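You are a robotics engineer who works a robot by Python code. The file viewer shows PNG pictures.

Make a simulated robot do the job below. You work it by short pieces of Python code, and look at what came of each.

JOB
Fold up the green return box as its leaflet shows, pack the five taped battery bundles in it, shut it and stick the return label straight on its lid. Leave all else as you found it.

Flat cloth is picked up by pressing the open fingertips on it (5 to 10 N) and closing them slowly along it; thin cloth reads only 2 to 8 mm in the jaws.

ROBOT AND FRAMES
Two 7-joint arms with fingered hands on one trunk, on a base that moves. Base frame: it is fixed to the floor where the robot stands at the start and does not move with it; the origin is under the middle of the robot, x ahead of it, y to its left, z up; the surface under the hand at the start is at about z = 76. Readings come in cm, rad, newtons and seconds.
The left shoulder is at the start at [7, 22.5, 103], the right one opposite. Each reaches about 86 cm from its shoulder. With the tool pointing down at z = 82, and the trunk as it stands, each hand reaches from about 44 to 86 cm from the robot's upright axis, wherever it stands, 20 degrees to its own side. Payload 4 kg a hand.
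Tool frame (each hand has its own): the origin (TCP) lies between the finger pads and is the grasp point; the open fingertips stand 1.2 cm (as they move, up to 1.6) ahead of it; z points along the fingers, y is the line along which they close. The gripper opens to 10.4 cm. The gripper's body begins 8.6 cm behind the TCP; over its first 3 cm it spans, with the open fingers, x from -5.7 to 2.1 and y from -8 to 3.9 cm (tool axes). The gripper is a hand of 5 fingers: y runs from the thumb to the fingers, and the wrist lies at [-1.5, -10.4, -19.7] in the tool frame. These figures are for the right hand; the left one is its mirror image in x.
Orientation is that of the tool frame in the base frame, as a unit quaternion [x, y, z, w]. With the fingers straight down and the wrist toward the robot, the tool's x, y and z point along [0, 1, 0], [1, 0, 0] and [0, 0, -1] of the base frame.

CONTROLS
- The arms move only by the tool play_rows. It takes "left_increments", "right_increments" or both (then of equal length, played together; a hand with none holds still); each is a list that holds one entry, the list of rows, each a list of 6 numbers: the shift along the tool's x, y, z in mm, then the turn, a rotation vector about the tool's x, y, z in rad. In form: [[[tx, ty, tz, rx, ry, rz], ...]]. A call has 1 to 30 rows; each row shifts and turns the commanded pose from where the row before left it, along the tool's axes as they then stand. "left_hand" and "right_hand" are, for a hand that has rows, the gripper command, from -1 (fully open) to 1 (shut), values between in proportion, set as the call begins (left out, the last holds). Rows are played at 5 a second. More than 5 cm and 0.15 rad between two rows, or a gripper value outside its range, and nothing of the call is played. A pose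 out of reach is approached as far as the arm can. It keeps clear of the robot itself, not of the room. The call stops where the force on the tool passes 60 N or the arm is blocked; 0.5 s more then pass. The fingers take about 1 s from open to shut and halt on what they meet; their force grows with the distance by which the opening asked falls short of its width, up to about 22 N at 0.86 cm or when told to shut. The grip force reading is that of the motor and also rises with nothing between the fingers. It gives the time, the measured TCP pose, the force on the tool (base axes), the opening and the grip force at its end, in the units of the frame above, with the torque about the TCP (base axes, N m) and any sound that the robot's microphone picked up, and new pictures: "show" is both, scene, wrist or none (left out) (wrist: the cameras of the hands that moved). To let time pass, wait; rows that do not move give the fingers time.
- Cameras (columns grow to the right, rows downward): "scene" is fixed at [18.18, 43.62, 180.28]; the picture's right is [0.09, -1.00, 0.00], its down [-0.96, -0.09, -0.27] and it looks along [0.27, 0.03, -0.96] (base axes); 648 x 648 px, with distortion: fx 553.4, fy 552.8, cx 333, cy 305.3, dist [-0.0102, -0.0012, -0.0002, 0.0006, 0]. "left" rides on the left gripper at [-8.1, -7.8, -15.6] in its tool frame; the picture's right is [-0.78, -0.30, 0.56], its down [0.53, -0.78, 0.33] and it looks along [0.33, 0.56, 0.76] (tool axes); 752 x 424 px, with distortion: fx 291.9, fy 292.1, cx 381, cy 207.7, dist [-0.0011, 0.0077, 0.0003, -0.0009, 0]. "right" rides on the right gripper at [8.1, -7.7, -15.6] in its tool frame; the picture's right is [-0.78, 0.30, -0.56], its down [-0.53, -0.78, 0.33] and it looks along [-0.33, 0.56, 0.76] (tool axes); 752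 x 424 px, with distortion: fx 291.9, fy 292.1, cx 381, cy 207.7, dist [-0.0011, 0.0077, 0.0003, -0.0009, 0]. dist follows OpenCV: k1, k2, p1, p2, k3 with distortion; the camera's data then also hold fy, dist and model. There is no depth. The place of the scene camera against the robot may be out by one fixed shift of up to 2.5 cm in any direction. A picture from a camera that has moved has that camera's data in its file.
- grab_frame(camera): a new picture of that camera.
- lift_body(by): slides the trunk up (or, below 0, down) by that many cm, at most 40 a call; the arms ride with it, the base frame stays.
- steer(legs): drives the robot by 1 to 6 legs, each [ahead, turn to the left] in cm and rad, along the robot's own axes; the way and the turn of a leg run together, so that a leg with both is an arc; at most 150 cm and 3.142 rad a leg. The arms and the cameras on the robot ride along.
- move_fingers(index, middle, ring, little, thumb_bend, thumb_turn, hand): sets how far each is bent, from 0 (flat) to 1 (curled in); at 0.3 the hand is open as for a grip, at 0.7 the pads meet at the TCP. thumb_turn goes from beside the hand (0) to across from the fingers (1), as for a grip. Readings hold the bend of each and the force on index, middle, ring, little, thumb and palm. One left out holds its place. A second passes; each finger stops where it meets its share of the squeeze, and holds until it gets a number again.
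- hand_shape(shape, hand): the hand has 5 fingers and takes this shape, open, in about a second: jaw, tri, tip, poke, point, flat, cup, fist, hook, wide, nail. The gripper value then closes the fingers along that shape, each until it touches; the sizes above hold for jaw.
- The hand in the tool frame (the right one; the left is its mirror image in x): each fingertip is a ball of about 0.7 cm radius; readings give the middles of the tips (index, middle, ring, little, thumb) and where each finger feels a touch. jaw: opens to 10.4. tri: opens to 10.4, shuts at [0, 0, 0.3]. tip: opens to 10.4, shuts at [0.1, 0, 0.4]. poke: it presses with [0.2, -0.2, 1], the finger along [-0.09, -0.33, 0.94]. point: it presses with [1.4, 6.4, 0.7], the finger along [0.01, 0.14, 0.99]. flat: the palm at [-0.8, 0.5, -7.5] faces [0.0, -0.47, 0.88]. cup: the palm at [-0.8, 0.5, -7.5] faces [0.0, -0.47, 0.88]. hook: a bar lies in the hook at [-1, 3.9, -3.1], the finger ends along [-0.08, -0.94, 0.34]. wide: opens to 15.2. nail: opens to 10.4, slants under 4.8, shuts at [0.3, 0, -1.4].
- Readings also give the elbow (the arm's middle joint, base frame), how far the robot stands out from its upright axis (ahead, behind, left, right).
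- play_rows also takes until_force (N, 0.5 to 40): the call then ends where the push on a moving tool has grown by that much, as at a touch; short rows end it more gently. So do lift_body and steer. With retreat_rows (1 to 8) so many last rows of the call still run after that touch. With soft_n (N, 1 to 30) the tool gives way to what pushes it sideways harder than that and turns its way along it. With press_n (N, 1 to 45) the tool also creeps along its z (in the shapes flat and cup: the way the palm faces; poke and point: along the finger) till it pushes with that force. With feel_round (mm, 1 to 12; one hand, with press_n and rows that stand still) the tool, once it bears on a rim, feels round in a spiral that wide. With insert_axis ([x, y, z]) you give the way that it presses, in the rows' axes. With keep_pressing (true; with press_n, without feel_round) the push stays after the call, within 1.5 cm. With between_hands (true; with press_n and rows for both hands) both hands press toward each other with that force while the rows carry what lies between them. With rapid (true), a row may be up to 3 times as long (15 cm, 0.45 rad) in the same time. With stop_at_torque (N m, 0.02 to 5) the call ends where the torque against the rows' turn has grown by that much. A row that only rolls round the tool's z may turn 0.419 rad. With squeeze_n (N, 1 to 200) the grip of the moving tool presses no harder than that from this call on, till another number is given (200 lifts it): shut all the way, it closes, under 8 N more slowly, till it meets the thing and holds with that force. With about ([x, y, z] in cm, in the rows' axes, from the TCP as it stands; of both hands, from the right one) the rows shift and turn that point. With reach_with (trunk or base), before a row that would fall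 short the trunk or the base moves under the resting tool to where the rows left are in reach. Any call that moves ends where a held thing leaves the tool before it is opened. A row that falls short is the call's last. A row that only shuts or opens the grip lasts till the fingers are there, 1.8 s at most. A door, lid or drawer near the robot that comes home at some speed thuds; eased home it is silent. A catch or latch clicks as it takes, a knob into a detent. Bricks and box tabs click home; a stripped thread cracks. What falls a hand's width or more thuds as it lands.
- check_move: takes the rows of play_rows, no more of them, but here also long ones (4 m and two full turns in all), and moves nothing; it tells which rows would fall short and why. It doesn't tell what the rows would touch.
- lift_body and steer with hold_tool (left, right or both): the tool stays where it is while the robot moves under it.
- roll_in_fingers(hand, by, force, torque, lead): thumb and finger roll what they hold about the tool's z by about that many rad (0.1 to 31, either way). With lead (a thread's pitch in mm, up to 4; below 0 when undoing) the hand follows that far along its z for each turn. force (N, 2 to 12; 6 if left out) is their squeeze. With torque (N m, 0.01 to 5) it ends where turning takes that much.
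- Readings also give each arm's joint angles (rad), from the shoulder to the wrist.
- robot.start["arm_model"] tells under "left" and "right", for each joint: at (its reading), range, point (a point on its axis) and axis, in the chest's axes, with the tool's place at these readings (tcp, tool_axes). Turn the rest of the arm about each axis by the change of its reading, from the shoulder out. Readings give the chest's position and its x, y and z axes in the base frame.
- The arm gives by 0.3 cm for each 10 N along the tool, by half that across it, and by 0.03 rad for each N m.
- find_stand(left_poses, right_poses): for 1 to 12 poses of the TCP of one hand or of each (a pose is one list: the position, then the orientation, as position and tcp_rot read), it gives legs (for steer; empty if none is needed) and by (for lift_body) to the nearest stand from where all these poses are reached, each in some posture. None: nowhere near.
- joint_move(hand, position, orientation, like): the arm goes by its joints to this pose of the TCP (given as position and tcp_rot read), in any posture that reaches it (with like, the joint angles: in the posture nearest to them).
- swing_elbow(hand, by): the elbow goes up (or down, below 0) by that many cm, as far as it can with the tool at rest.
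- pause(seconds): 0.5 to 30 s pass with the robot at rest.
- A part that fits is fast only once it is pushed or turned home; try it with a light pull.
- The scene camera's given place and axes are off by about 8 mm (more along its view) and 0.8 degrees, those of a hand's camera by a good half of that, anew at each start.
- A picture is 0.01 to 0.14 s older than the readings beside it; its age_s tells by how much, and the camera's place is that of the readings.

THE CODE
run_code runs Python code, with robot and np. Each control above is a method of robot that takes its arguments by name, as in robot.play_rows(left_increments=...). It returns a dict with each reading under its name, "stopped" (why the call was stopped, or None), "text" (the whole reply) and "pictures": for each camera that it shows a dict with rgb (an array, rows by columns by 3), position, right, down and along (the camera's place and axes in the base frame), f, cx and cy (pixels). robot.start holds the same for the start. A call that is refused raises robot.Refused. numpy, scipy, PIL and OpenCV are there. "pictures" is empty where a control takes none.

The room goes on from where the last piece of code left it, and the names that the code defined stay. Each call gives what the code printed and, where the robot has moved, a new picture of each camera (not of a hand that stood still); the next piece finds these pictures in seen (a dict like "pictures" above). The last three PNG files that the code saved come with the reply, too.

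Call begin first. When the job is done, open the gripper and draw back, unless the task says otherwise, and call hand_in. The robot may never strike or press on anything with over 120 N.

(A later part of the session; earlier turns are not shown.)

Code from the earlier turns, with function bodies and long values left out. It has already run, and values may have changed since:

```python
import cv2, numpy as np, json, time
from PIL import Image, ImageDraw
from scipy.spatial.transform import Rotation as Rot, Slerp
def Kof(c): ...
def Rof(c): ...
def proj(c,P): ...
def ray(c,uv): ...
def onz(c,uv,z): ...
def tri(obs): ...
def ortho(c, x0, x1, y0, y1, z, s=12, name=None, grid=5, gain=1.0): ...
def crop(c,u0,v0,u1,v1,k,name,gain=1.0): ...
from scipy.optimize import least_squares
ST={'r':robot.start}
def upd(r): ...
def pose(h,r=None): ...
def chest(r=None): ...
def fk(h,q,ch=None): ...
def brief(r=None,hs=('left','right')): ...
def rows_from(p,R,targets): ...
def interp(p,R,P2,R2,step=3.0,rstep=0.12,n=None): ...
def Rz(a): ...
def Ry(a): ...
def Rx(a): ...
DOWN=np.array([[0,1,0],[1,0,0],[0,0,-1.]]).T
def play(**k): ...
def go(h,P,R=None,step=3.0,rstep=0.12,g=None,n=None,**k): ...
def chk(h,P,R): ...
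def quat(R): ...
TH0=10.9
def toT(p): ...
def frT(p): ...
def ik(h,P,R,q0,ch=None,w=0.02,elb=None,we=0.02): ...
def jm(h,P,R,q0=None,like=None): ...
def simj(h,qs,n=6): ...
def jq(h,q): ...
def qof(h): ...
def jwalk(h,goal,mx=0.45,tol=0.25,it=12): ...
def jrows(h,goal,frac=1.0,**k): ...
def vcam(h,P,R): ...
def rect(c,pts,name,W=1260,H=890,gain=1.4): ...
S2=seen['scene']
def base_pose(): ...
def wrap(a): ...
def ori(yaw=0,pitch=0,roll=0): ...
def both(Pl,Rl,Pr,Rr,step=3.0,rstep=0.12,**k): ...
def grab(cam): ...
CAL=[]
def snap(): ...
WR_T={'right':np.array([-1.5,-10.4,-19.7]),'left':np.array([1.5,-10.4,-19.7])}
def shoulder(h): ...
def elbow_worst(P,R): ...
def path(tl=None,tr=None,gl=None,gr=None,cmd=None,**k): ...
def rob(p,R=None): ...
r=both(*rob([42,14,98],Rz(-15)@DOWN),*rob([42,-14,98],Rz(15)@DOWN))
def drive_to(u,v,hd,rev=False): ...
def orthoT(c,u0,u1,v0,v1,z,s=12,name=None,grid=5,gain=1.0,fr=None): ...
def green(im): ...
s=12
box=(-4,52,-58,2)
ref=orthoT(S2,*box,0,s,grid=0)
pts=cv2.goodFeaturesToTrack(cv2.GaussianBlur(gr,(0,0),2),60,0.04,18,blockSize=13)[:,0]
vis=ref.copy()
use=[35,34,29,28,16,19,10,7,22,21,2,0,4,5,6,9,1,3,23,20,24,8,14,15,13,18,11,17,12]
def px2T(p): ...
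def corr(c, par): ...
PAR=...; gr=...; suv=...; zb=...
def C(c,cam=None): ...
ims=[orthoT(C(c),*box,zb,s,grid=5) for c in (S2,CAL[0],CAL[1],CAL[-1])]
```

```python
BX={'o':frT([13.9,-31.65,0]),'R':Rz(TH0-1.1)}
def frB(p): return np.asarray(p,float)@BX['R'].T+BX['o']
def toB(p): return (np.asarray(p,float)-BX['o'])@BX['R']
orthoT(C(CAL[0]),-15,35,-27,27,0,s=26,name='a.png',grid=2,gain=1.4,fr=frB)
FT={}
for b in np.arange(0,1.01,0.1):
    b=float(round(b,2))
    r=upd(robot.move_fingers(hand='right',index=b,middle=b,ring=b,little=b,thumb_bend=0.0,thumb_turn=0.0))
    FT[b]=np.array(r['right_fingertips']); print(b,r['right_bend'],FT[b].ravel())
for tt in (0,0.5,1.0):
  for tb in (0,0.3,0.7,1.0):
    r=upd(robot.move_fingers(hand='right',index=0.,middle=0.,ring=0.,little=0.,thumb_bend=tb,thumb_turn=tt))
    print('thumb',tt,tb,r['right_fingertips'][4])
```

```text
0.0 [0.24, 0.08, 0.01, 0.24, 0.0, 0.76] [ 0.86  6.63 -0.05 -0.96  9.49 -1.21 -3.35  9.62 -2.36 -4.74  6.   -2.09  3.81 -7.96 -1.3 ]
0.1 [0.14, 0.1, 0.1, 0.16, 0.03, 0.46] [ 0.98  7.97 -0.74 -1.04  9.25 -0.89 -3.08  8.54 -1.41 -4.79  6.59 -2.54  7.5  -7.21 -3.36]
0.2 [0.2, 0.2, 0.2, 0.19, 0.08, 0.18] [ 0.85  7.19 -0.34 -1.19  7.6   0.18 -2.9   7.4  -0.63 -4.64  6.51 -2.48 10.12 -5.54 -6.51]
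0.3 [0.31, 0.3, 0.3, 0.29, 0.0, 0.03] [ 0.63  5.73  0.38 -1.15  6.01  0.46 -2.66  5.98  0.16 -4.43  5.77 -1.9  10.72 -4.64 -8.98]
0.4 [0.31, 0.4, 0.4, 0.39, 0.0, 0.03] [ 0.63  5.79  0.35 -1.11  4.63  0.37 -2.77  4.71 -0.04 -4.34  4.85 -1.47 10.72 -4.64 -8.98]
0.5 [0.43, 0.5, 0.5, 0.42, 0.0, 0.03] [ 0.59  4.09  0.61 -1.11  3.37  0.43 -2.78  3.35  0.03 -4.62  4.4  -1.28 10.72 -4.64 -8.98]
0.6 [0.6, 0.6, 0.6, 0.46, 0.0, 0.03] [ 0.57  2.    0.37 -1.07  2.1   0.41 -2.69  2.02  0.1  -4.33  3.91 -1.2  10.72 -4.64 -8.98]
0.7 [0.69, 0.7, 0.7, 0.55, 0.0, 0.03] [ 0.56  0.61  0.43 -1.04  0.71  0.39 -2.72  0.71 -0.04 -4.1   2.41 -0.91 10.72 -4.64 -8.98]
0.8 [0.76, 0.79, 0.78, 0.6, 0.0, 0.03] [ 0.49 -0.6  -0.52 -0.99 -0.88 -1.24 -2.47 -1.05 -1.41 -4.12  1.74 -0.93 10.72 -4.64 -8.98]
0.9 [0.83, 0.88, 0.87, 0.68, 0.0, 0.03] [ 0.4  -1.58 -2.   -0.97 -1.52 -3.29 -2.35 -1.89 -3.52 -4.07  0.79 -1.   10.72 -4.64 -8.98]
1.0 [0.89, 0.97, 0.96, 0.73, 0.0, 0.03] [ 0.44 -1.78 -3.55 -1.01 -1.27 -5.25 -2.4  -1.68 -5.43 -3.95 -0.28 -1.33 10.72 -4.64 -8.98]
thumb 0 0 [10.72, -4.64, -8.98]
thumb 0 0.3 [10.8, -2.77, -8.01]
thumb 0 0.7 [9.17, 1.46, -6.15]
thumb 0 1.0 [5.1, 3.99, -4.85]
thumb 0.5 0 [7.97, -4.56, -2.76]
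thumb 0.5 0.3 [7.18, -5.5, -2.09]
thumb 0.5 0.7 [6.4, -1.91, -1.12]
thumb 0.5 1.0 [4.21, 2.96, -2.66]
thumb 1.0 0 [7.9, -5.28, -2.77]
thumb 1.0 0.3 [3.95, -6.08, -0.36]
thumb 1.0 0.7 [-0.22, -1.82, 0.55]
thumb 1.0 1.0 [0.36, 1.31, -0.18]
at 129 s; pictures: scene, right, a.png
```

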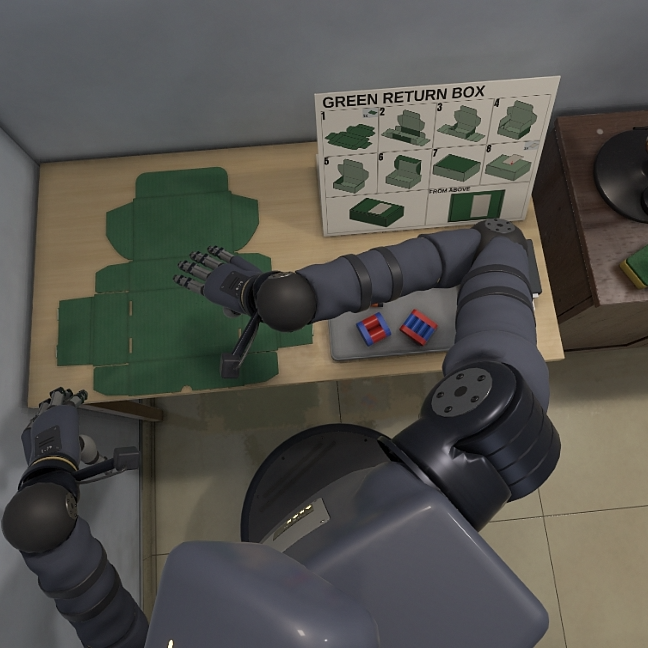

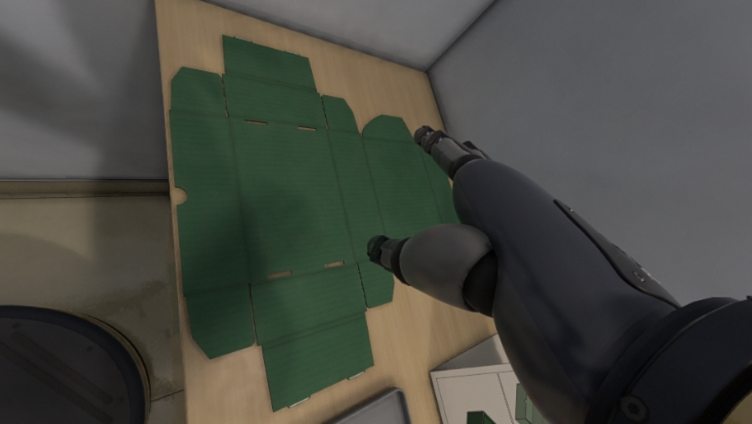

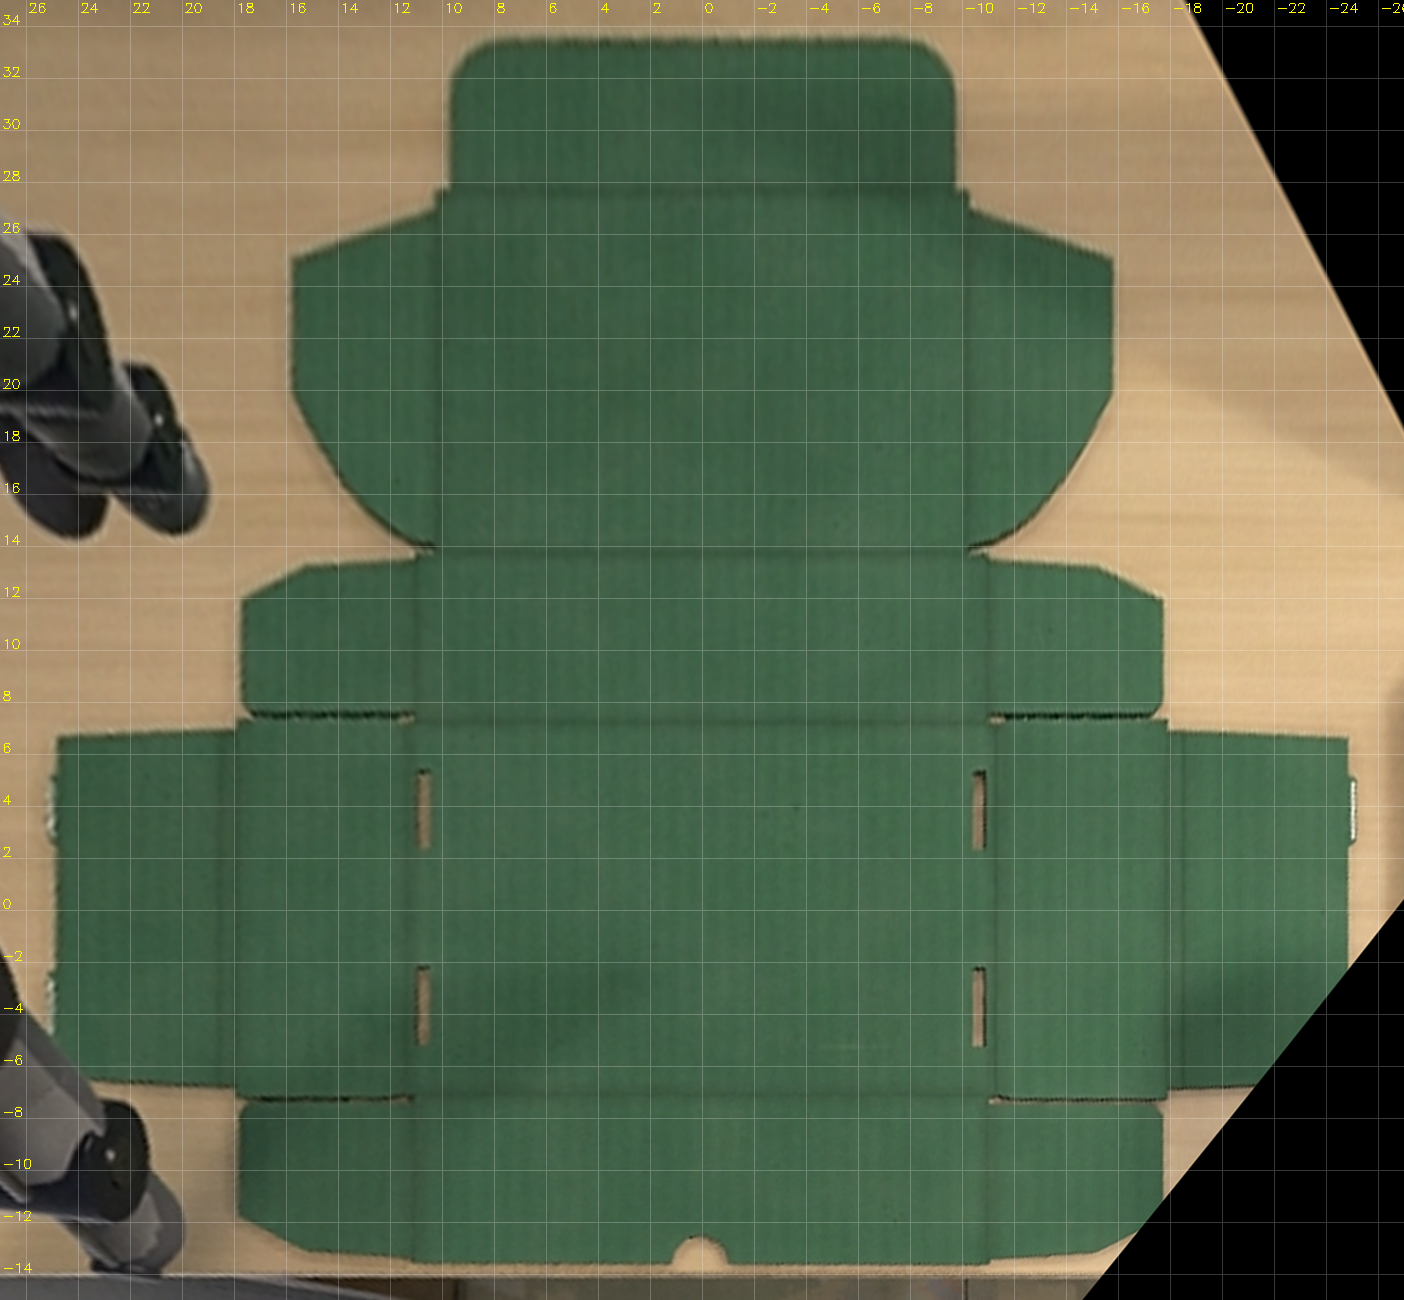

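```python
def shape(h,sname):
    r=upd(robot.hand_shape(shape=sname,hand=h)); return r
def grip(h,g,n=5,**k):
    return play(**{h+'_increments':[[[0.]*6]*n],h+'_hand':g},**k)
def tips(h):
    p,A=pose(h); return p+np.array(ST['r'][h+'_fingertips'])@A.T
shape('right','jaw')
r=both(frT([2,-20,14]),ori(-25,20),frT([14,-46,18]),ori(20,0)); brief()
ims=[]
def look(cam,Pw,w=130,k=2.5):
    c=grab(cam); uv=proj(C(c),Pw); u,v=int(uv[0]),int(uv[1])
    im=cv2.getRectSubPix(np.ascontiguousarray(c['rgb']),(2*w,2*w),(float(u),float(v)))
    return cv2.resize(np.clip(im*1.5,0,255).astype(np.uint8),None,fx=k,fy=k,interpolation=cv2.INTER_CUBIC)
print(proj(C(grab('left')),pose('right')[0]))
```

```text
t 133.4 stopped: None
  left p [27.45 82.08 90.04] F [-0.5 -0.3 -0.1] w 10.39 ff [0.1, 0.1, 0.0, 0.0, 0.0, 0.0] elb [-14.63, 72.63, 99.42] q [ 0.18  0.41 -0.27  1.77  1.13 -1.07 -0.82]
  right p [44.26 58.59 94.08] F [ 0.1 -0.2 -0.1] w 9.79 ff [0.0, 0.0, 0.0, 0.0, 0.0, 0.0] elb [45.02, 23.21, 105.95] q [ 0.46  0.69 -0.87  2.23  0.19 -1.71  1.24]
[477.03 -18.83]
at 134 s; pictures: scene, right, left
```

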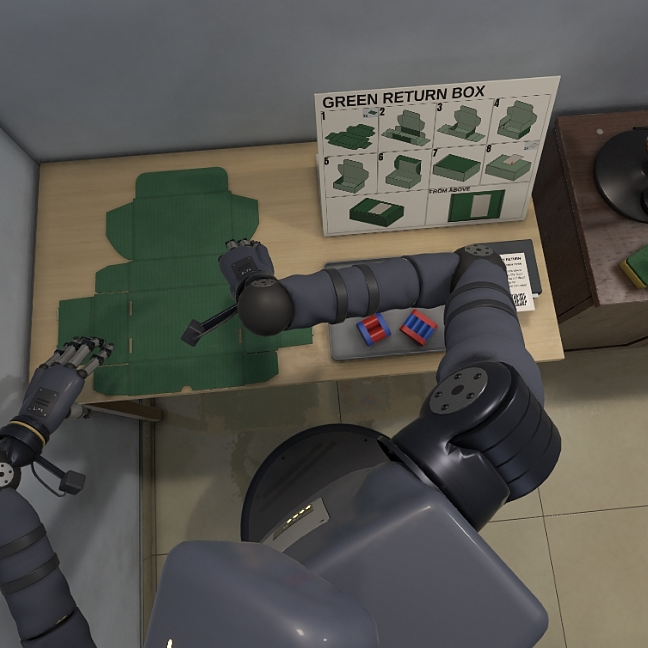

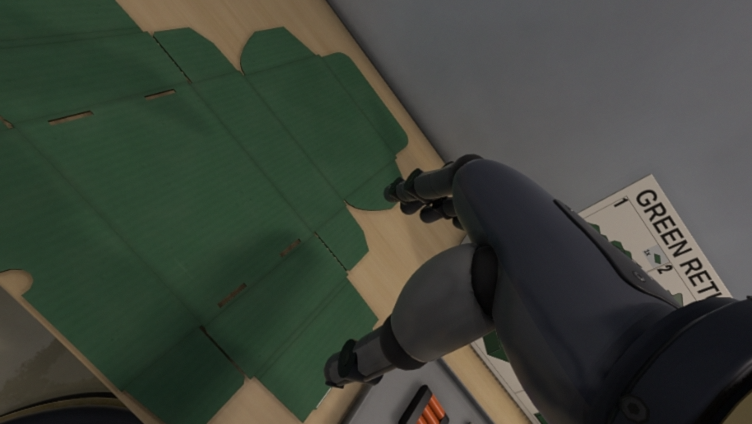

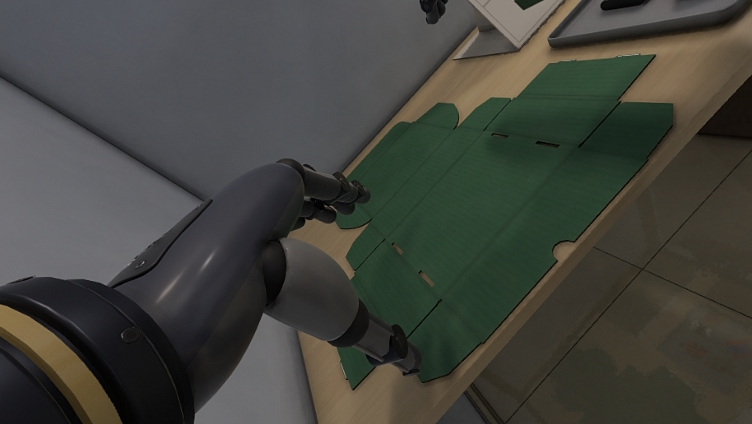

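```python
r=both(frT([0,-19,11]),ori(-20,28),frT([7,-37,12]),ori(15,0)); brief()
ims=[]
def shot(lbl):
    r=ST['r']; print(lbl,r['right_grip_width'],r['right_bend'],np.array(r['right_fingertips']).ravel())
    im=look('left',pose('right')[0]+[0,0,2],w=100,k=2.4); cv2.putText(im,lbl,(5,20),0,.7,(255,255,0),2); ims.append(im)
shape('right','nail'); upd(robot.pause(seconds=1)); shot('nail open')
grip('right',0.2,8); shot('nail .2')
grip('right',0.6,8); shot('nail .6')
grip('right',1.0,8); shot('nail 1')
shape('right','poke'); upd(robot.pause(seconds=1)); shot('poke')
shape('right','point'); upd(robot.pause(seconds=1)); shot('point')
Image.fromarray(np.vstack([np.hstack(ims[:3]),np.hstack(ims[3:])])).save('a.png')
```

```text
t 138.1 stopped: None
  left p [25.64 82.52 86.92] F [ 0.3 -0.2 -0.1] w 10.39 ff [0.0, 0.0, 0.1, 0.0, 0.1, 0.1] elb [-17.56, 68.42, 98.13] q [ 0.02  0.38 -0.16  1.72  1.29 -0.92 -1.05]
  right p [35.87 66.25 87.79] F [-0.7  0.1  0.4] w 9.79 ff [0.0, 0.0, 0.0, 0.0, 0.0, 0.0] elb [39.15, 32.53, 101.14] q [ 0.46  0.33 -1.08  1.94 -0.08 -1.78  1.39]
nail open 8.97 [0.32, 0.93, 0.95, 0.96, 0.35, 0.97] [ 0.1   5.71  0.21 -0.91 -0.44 -4.71 -2.59 -0.7  -5.5  -3.58 -0.98 -6.26  0.04 -5.89  0.08]
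nail .2 4.22 [0.64, 0.93, 0.95, 0.96, 0.41, 1.0] [ 0.11  2.78 -1.43 -0.91 -0.44 -4.71 -2.41 -0.75 -5.59 -3.62 -0.79 -6.16  0.14 -2.88 -1.56]
nail .6 2.12 [0.72, 0.93, 0.95, 0.96, 0.5, 1.0] [ 0.21  1.69 -1.31 -0.91 -0.44 -4.71 -2.41 -0.75 -5.59 -3.62 -0.79 -6.16  0.19 -1.81 -1.44]
nail 1 0.01 [0.77, 1.0, 1.0, 1.0, 0.51, 1.0] [ 0.54  0.23 -1.4  -0.96 -0.32 -5.8  -2.54 -0.6  -6.53 -3.69 -0.63 -7.    0.22 -0.66 -1.47]
poke 0.01 [0.71, 0.93, 0.95, 0.96, 1.0, 1.0] [ 0.21  0.1   0.3  -0.95 -0.27 -4.72 -2.5  -0.74 -5.62 -3.67 -0.86 -6.12  0.57 -0.3  -4.14]
point 0.01 [0.29, 1.0, 1.0, 1.0, 0.98, 0.87] [ 1.24  5.91  0.22 -1.08 -0.65 -5.69 -2.48 -0.92 -6.13 -3.71 -1.02 -6.71  1.81  3.01 -2.66]
at 154 s; pictures: scene, right, left, a.png
```

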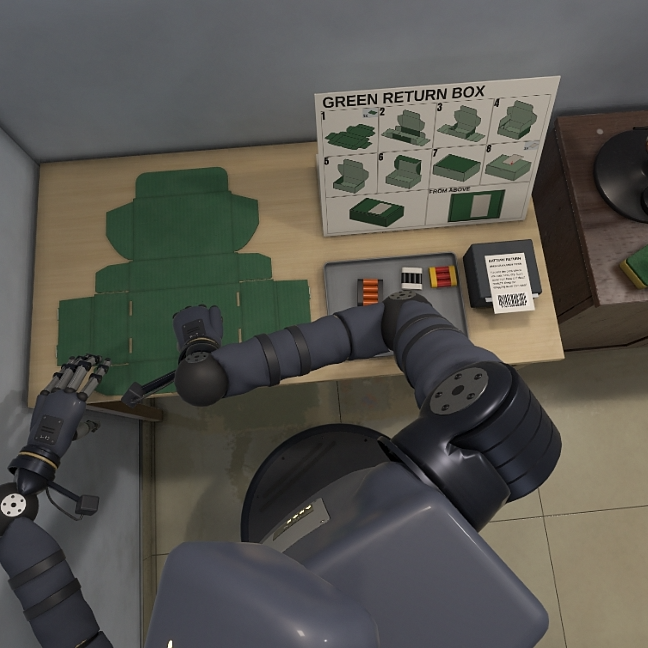

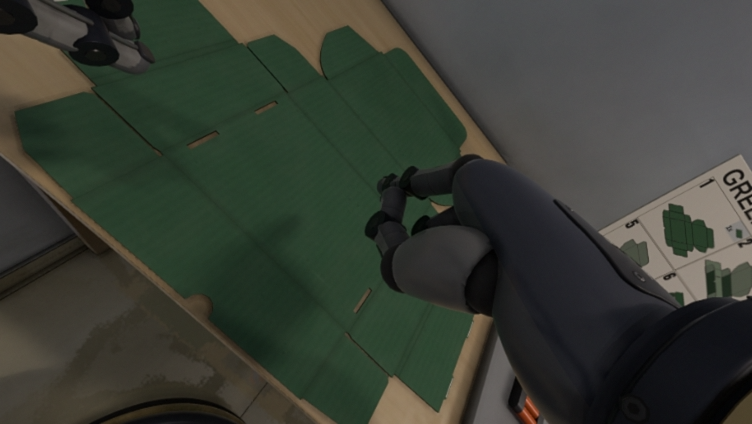

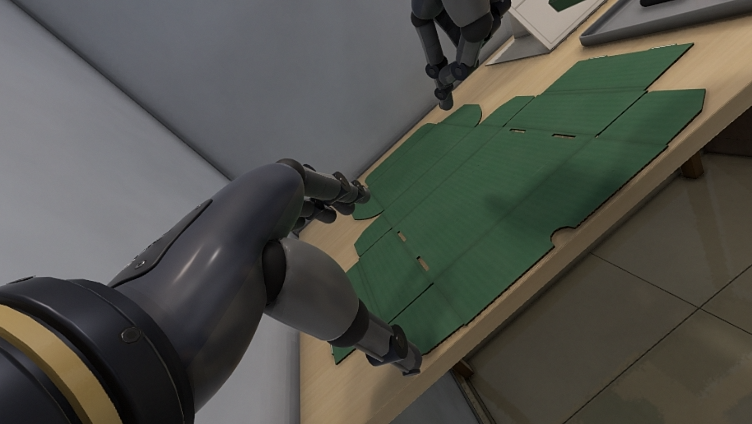

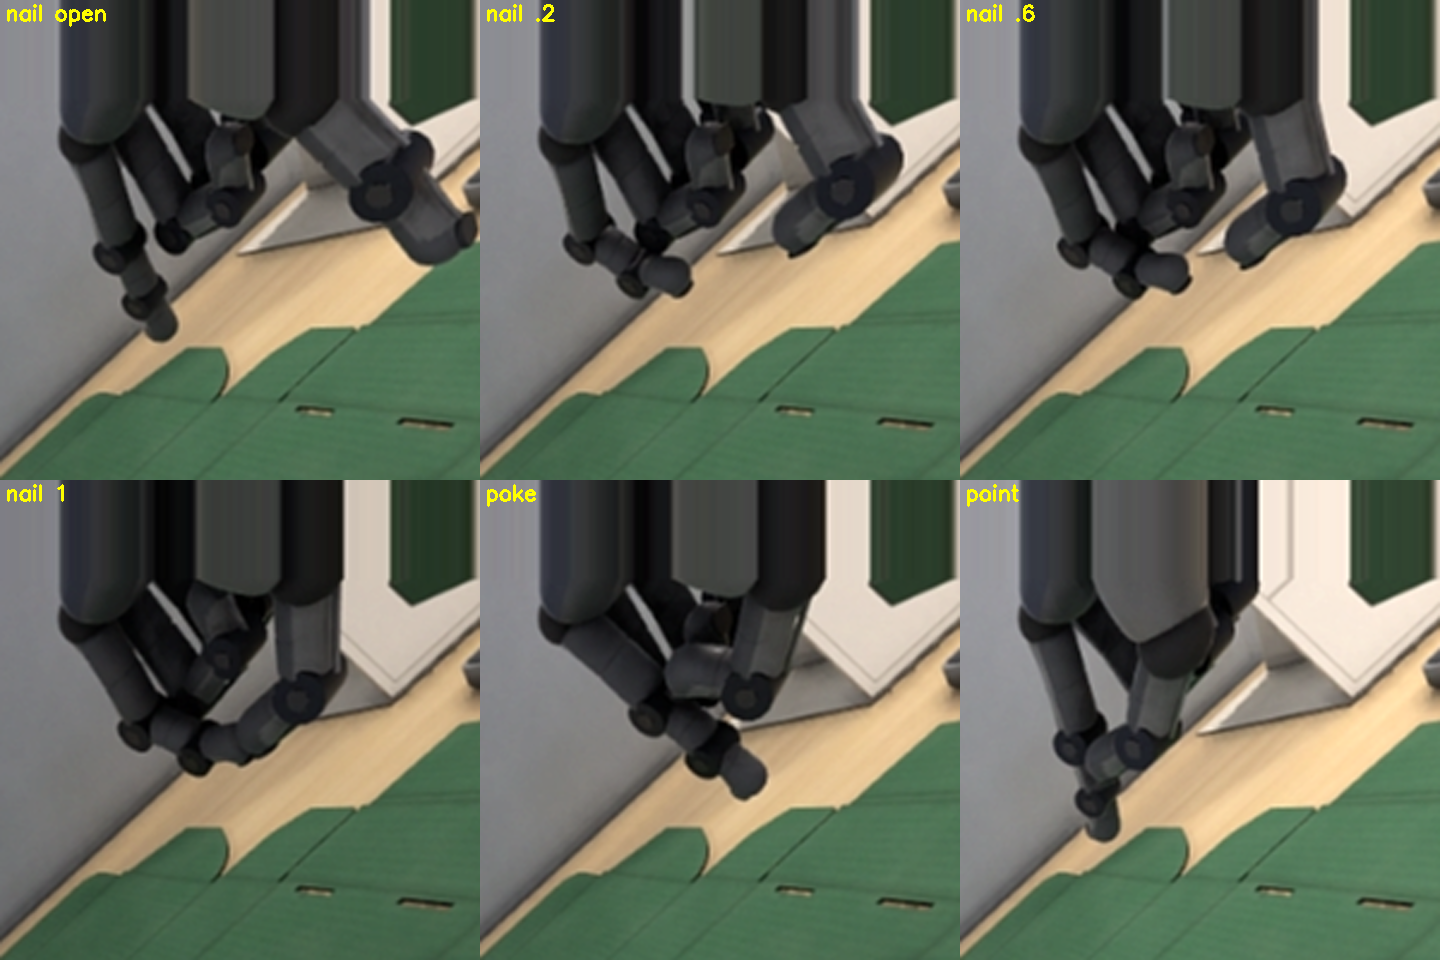

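```python
def oriB(yaw=0,pitch=0,roll=0): return BX['R']@Rz(yaw)@Ry(-pitch)@Rx(roll)@DOWN
def tipT(h,i=0): return np.array(ST['r'][h+'_fingertips'][i],float)
def at(h,Pw,R,i=0,off=None):
    t=tipT(h,i) if off is None else np.array(off,float)
    return np.array(Pw,float)-R@t,R
def rel(h,d,step=0.3,n=None,**k):
    p,A=pose(h); d=np.array(d,float); n=n or max(1,int(np.ceil(np.linalg.norm(d)/step)))
    row=[float(v) for v in A.T@d*10/n]+[0.,0.,0.]
    r=None
    for i in range(0,n,30):
        r=play(**{h+'_increments':[[row]*min(30,n-i)]},**k)
        if r['stopped']: break
    return r
def F(h): return np.array(ST['r'][h+'_contact_force'])
shape('right','poke'); shape('left','poke')
Rr=oriB(35,0); Rl=oriB(-10,0)
r=both(*at('left',frB([-1,6,8]),Rl),*at('right',frB([16,-19,8]),Rr)); brief()
print(toB(tips('left')[0]),toB(tips('right')[0]))
go('right',*at('right',frB([16,-19,1.6]),Rr))
r=rel('right',[0,0,-2],step=0.1,until_force=2); print(r['stopped'],toB(tips('right')[0]),F('right'),r['right_finger forces'])
r=upd(robot.pause(seconds=0.5)); print(toB(tips('right')[0]),F('right'),r['right_finger forces'])
rel('right',[0,0,1.5],step=1)
go('right',*at('right',frB([18,-8,2.0]),Rr)); go('right',*at('right',frB([18,-8,1.5]),Rr))
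r=rel('right',[0,0,-2],step=0.1,until_force=2); print(r['stopped'],toB(tips('right')[0]),F('right'),r['right_finger forces'])
r=upd(robot.pause(seconds=0.5)); print(toB(tips('right')[0]),F('right'),r['right_finger forces'])
print(r['text'])
rel('right',[0,0,3],step=1)
```

```text
t 161.1 stopped: None
  left p [38.59 78.59 84.43] F [ 0.1 -0.4 -0.2] w 0.0 ff [0.1, 0.1, 0.0, 0.1, 0.1, 0.0] elb [-1.98, 74.49, 101.09] q [ 0.51  0.17 -0.69  1.43  0.56 -1.1  -0.18]
  right p [60.73 56.75 84.42] F [ 0.2 -0.1 -0.2] w 0.01 ff [0.0, 0.0, 0.0, 0.0, 0.1, 0.0] elb [48.29, 18.7, 111.13] q [ 0.52  0.92 -0.92  1.68  0.49 -0.9   0.86]
[-1.75  5.99  8.22] [ 15.97 -18.87   8.14]
stopped in row 10 (right hand): the force on the tool changed by as much as was asked; the commanded pose now lies on the row's line, as far along as the tool got [ 16.07 -19.04   0.82] [-0.6  0.3  1.3] [0.7, 0.0, 0.1, 0.1, 0.1, 0.1]
[ 16.08 -19.05   0.82] [-0.4 -0.1  1.7] [0.7, 0.0, 0.0, 0.0, 0.0, 0.0]
stopped in row 6 (right hand): the force on the tool changed by as much as was asked; the commanded pose now lies on the row's line, as far along as the tool got [18.2  -8.03  1.11] [ 0.3 -0.5  0.4] [0.8, 0.0, 0.1, 0.0, 0.0, 0.1]
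[18.2  -8.03  1.1 ] [-0.5  0.1  2. ] [0.9, 0.0, 0.0, 0.0, 0.0, 0.0]
t: 170.1
left_position: [38.61, 78.6, 84.42]
left_tcp_rot: [0.709, 0.706, 0.0, -0.004]
left_contact_force: [0.0, -0.7, 0.4]
left_mean force: [0.01, 0.07, 0.2]
left_moment: [0.0, -0.03, -0.02]
left_grip_width: 0.0
left_grasp_force: 0.1
left_shape: poke
left_bend: [0.71, 0.93, 0.95, 0.96, 1.0, 1.0]
left_finger forces: [0.1, 0.1, 0.0, 0.1, 0.0, 0.1]
left_fingertips: [[-0.21, 0.17, 0.21], [0.93, -0.27, -4.72], [2.5, -0.79, -5.5], [3.75, -0.84, -6.26], [-0.65, -0.36, -4.11]]
left_joint angles: [0.51, 0.175, -0.695, 1.431, 0.555, -1.096, -0.185]
left_elbow: [-2.14, 74.03, 101.5]
right_position: [61.08, 67.81, 77.38]
right_tcp_rot: [0.386, 0.922, -0.003, -0.001]
right_contact_force: [-0.5, 0.1, 2.0]
right_mean force: [-0.17, -0.23, 0.94]
right_moment: [-0.01, 0.01, -0.01]
right_grip_width: 0.01
right_grasp_force: 0.1
right_shape: poke
right_bend: [0.71, 0.93, 0.95, 0.96, 1.0, 1.0]
right_finger forces: [0.9, 0.0, 0.0, 0.0, 0.0, 0.0]
right_fingertips: [[0.3, -0.09, 0.28], [-0.85, -0.38, -4.68], [-2.46, -0.7, -5.46], [-3.72, -0.79, -6.13], [0.56, -0.28, -4.12]]
right_touch: [[0.57, 0.27, 1.05], -, -, -, -]
right_joint angles: [0.649, 0.513, -0.96, 1.168, 0.398, -0.799, 0.759]
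right_elbow: [45.51, 31.18, 106.1]
trunk travel left (down, up): [-78.5, 15.5]
robot x, y, heading: [0.72, 38.12, 0.813]
stands out: [67.2, 27.0, 34.5, 45.3]
chest position: [0.8, 38.11, 129.09]
chest axes: [[0.6874, 0.7263, 0.0], [-0.7263, 0.6874, 0.0], [0.0001, 0.0, 1.0]]
stops so far: 1
at 171 s; pictures: scene, right, left
```

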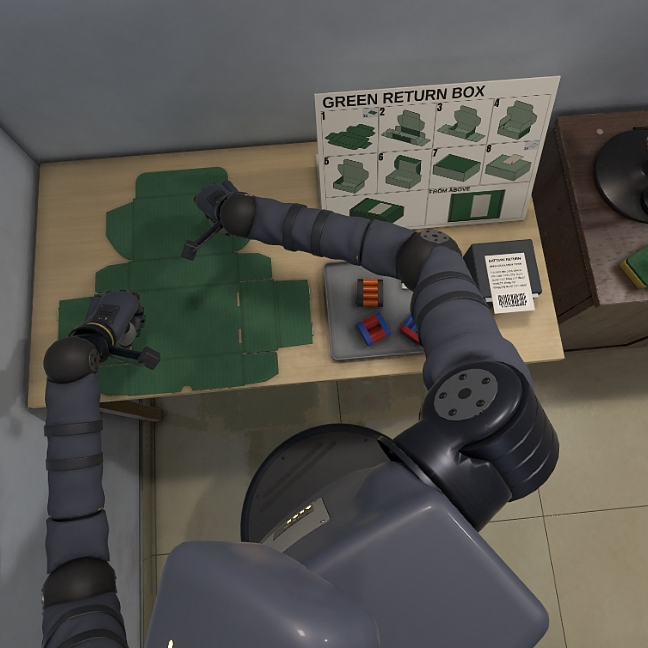

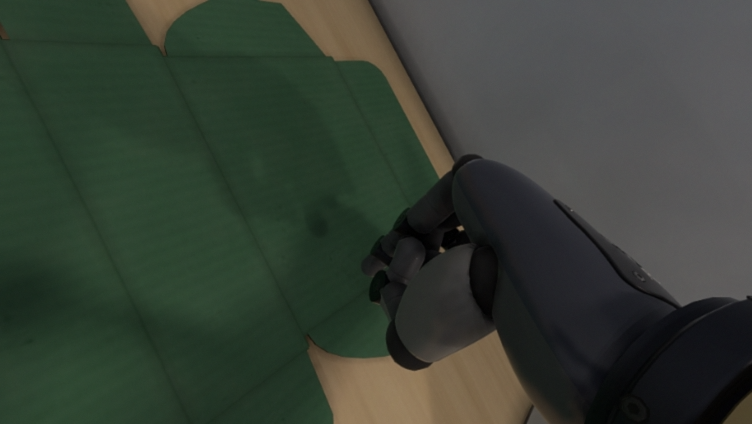

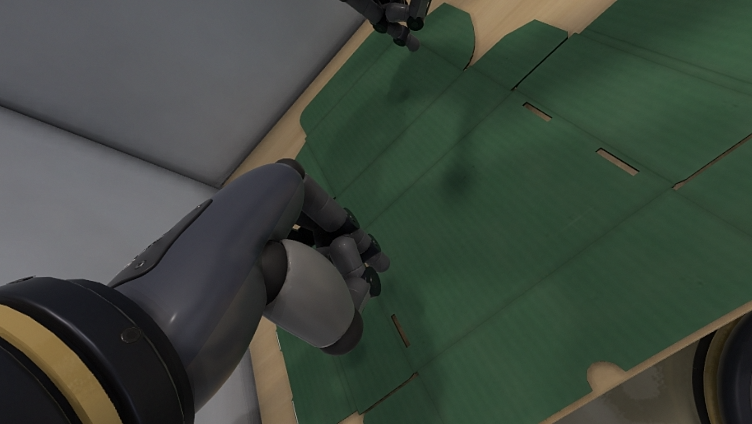

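```python
def tipsT(h,n=3):
    a=[]
    for i in range(n): upd(robot.pause(seconds=0.5)); a.append(ST['r'][h+'_fingertips'])
    return np.mean(a,0)
def touch(h,f=2,mx=3,step=0.1,d=(0,0,-1)):
    r=rel(h,np.array(d,float)*mx,step=step,until_force=f); return bool(r['stopped'])
def mf(t=0.5):
    r=upd(robot.pause(seconds=t)); return np.array(r['left_mean force']),np.array(r['right_mean force'])
def rel2(dl,dr,n,**k):
    a={}
    for h,d in (('left',dl),('right',dr)):
        if d is not None: a[h+'_increments']=[[[float(v) for v in pose(h)[1].T@np.array(d,float)*10/n]+[0.,0.,0.]]*n]
    return play(**a,**k)
Rr=oriB(40,0); Rl=oriB(-20,0)
r=both(*at('left',frB([1,9,3]),Rl),*at('right',frB([1,-9,3]),Rr)); print(r['stopped'],toB(tips('left')[0]),toB(tips('right')[0]))
r=both(*at('left',frB([1,9,1.6]),Rl),*at('right',frB([1,-9,1.6]),Rr))
for h in ('left','right'): print(touch(h,3),toB(tips(h)[0]))
print(mf())
rel2([0,0,-.1],[0,0,-.1],1); print(mf(),ST['r']['left_finger forces'],ST['r']['right_finger forces'])
```

```text
None [1.15 8.9  2.98] [ 1.08 -9.03  2.94]
True [0.7  9.24 1.01]
True [ 1.01 -8.9   1.13]
(array([ 0.01, -0.04,  0.11]), array([0.32, 0.26, 0.84]))
(array([-0.2 , -0.05,  0.53]), array([-0.28, -0.52,  3.25])) [1.5, 0.0, 0.0, 0.0, 0.0, 0.1] [2.6, 0.0, 0.0, 0.0, 0.0, 0.0]
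at 179 s; pictures: scene, right, left
```

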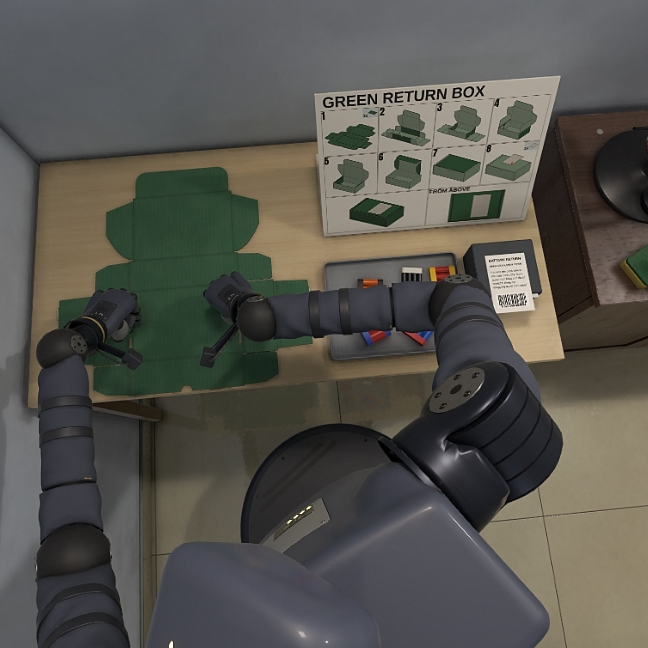

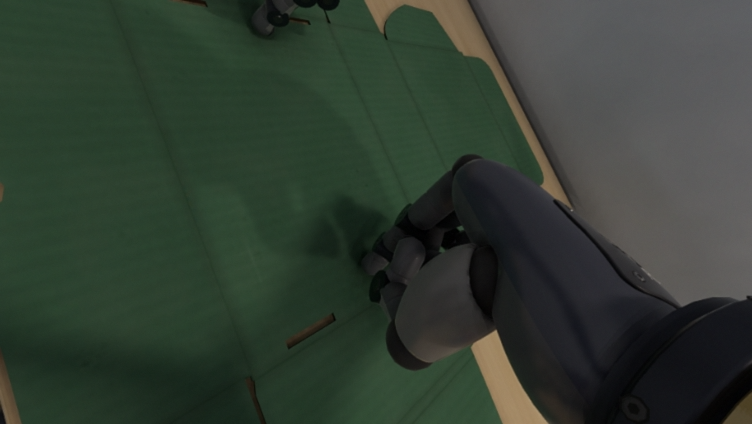

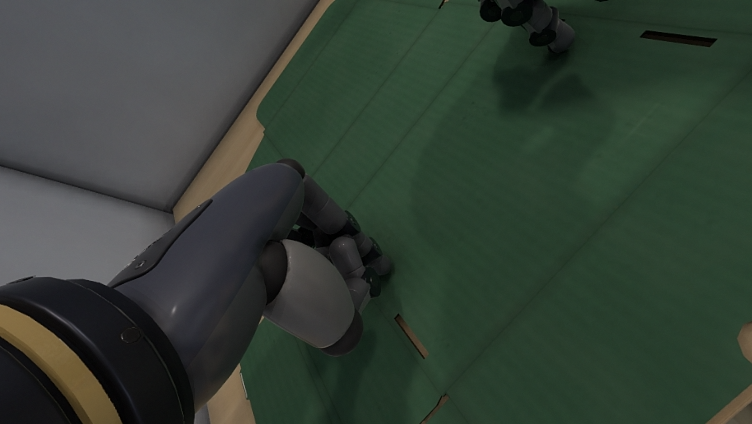

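```python
rel2([0,0,-.15],[0,0,-.05],1); print(mf(),ST['r']['left_finger forces'][0],ST['r']['right_finger forces'][0])
ex=BX['R'][:,0]; ey=BX['R'][:,1]
for i in range(2):
    r=rel2(-2*ex,-2*ex,6); print(r['stopped'],F('left'),F('right'),r['left_finger forces'][0],r['right_finger forces'][0],toB(tips('left')[0]),toB(tips('right')[0]))
r=rel2([0,0,3],[0,0,3],2)
```

```text
(array([-1.13,  0.13,  3.62]), array([-0.49,  0.03,  0.83])) 4.5 0.4
None [ 1.2 -0.2  2. ] [0.6 0.6 4.2] 2.5 3.8 [-1.39  8.96  1.13] [-1.08 -8.91  0.92]
None [1.2 0.9 5. ] [ 1.4 -1.2  5.1] 5.3 4.6 [-2.72  9.01  1.16] [-2.58 -8.77  1.23]
at 184 s; pictures: scene, right, left
```

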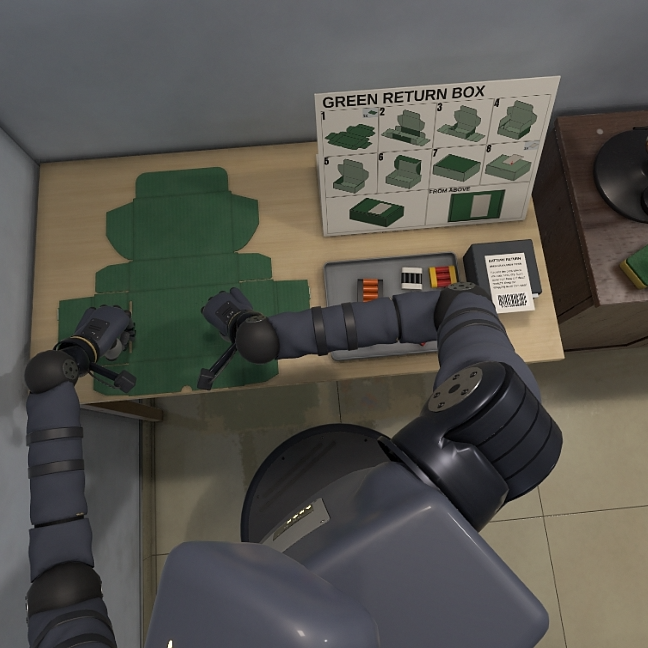

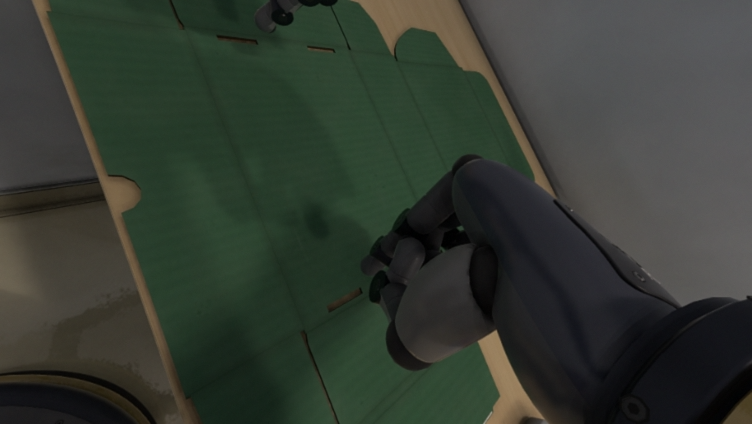

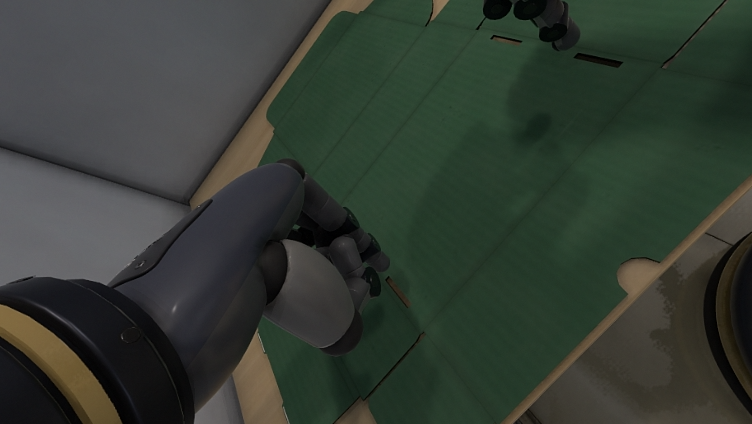

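```python
rel2([0,0,4],[0,0,4],2)
for h in ('left','right'): shape(h,'point')
upd(robot.pause(seconds=1.5))
TP={h:tipsT(h) for h in ('left','right')}; print(TP)
Rr=oriB(40,8); Rl=oriB(-20,8)
r=both(*at('left',frB([3,8,3]),Rl,off=TP['left'][0]),*at('right',frB([3,-8,3]),Rr,off=TP['right'][0]))
r=both(*at('left',frB([3,8,1.5]),Rl,off=TP['left'][0]),*at('right',frB([3,-8,1.5]),Rr,off=TP['right'][0]))
for h in ('left','right'): print(touch(h,3),toB(tips(h)[0]),ST['r'].get(h+'_touch'))
rel2([0,0,-.25],[0,0,-.25],1); print(mf(),ST['r']['left_finger forces'],ST['r']['right_finger forces'],ST['r'].get('left_touch'),ST['r'].get('right_touch'))
for i in range(2):
    r=rel2(-2*ex,-2*ex,6); print(r['stopped'],F('left'),F('right'),r['left_finger forces'][0],r['right_finger forces'][0],toB(tips('left')[0]),toB(tips('right')[0]))
```

```text
{'left': array([[-1.33,  6.27, -0.07],
       [ 1.04, -0.76, -5.74],
       [ 2.49, -1.07, -6.19],
       [ 3.72, -0.99, -6.65],
       [-1.87,  3.05, -2.65]]), 'right': array([[ 1.39,  6.27,  0.01],
       [-1.06, -0.69, -5.77],
       [-2.52, -1.05, -6.33],
       [-3.7 , -0.88, -6.68],
       [ 1.8 ,  3.15, -2.7 ]])}
True [2.97 7.91 0.87] [[-1.43, 6.27, 0.51], None, None, None, None]
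True [ 2.96 -7.98  0.88] [[1.32, 6.32, 0.41], None, None, None, None]
(array([-0.68,  0.41,  3.55]), array([ 0.12, -0.39,  3.96])) [3.3, 0.0, 0.1, 0.0, 0.0, 0.1] [3.8, 0.1, 0.0, 0.0, 0.0, 0.0] [[-1.42, 6.23, 0.54], None, None, None, None] [[1.34, 6.16, 0.38], None, None, None, None]
None [0.6 0.7 2.7] [ 0.8 -1.3  5.2] 2.7 6.2 [1.12 7.84 0.84] [ 0.9  -7.99  0.86]
None [1.8 0.4 2.8] [1.1 0.7 5.3] 2.7 5.6 [-1.2   7.7   0.73] [-1.02 -8.04  0.74]
at 205 s; pictures: scene, right, left
```

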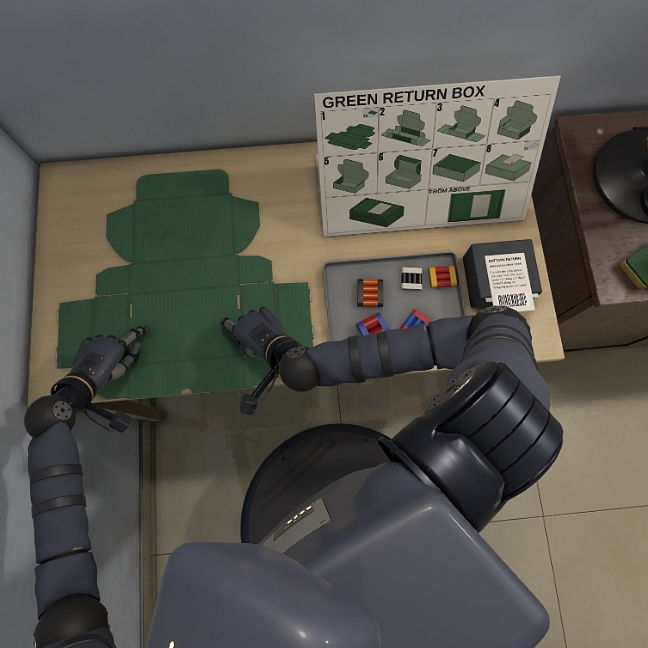

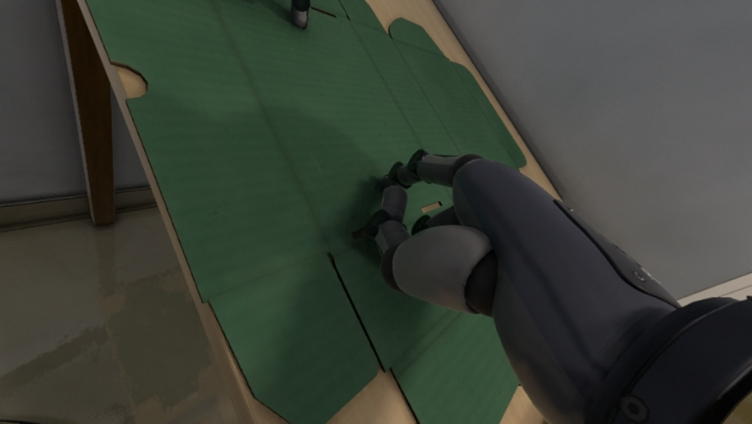

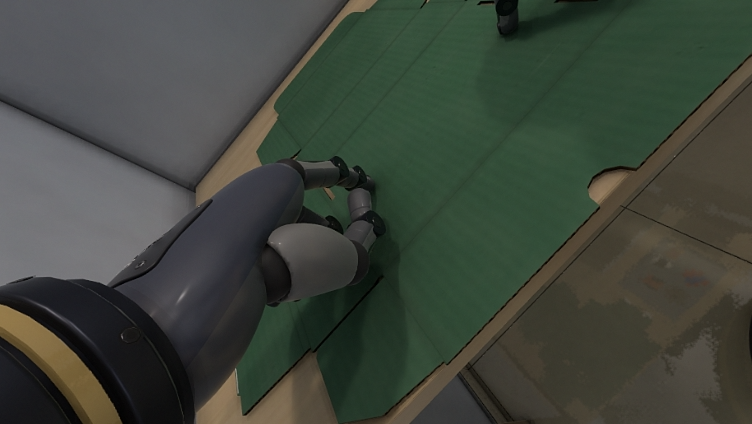

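```python
rel2([0,0,3],[0,0,3],2)
Rr=oriB(40,5); Rl=oriB(10,5)
r=both(*at('left',frB([8.2,20.5,4]),Rl,off=TP['left'][0]),*at('right',frB([8.2,-20.5,4]),Rr,off=TP['right'][0])); brief()
r=both(*at('left',frB([8.2,20.5,1.3]),Rl,off=TP['left'][0]),*at('right',frB([8.2,-20.5,1.3]),Rr,off=TP['right'][0]))
for h in ('left','right'): print(touch(h,2),toB(tips(h)[0]),ST['r'].get(h+'_touch'))
rel2([0,0,-.08],[0,0,-.08],1); print(mf(),ST['r']['left_finger forces'],ST['r']['right_finger forces'])
for i in range(3):
    r=rel2(-1.8*ex,-1.8*ex,6); print(r['stopped'],F('left'),F('right'),r['left_finger forces'][0],r['right_finger forces'][0],toB(tips('left')[0]),toB(tips('right')[0]))
```

```text
t 207.2 stopped: None
  left p [39.79 93.45 79.4 ] F [-0.1  0.6 -0.6] w 9.6 ff [0.0, 0.1, 0.0, 0.0, 0.1, 0.0] elb [1.24, 75.46, 103.4] q [ 0.62  0.13 -0.51  0.94  0.55 -0.74 -0.23]
  right p [50.28 48.19 79.54] F [ 0.5 -0.3  0.5] w 0.02 ff [0.0, 0.1, 0.0, 0.0, 0.0, 0.1] elb [44.37, 10.39, 112.18] q [ 0.08  1.07 -0.89  1.96 -0.04 -0.74  1.26]
True [ 8.09 20.58  0.58] [[-1.48, 6.2, 0.55], None, None, None, None]
True [  8.14 -20.64   0.64] [[1.34, 6.31, 0.47], None, None, None, None]
(array([-0.1 ,  0.15,  1.9 ]), array([ 0.2 , -0.36,  1.89])) [1.6, 0.0, 0.0, 0.0, 0.1, 0.0] [2.3, 0.0, 0.0, 0.0, 0.0, 0.0]
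None [ 0.9 -0.1  1.6] [0.8 0.5 1.5] 1.6 1.4 [ 6.35 20.59  0.54] [  6.14 -20.47   0.74]
None [ 0.9 -0.6  2.3] [-0.3  0.1  1.5] 2.1 2.2 [ 4.49 20.61  0.46] [  4.64 -20.55   0.39]
None [-0.5  0.3  1.7] [1.4 1.4 1.5] 2.0 2.4 [ 2.77 20.64  0.44] [  2.84 -20.44   0.66]
at 219 s; pictures: scene, right, left
```

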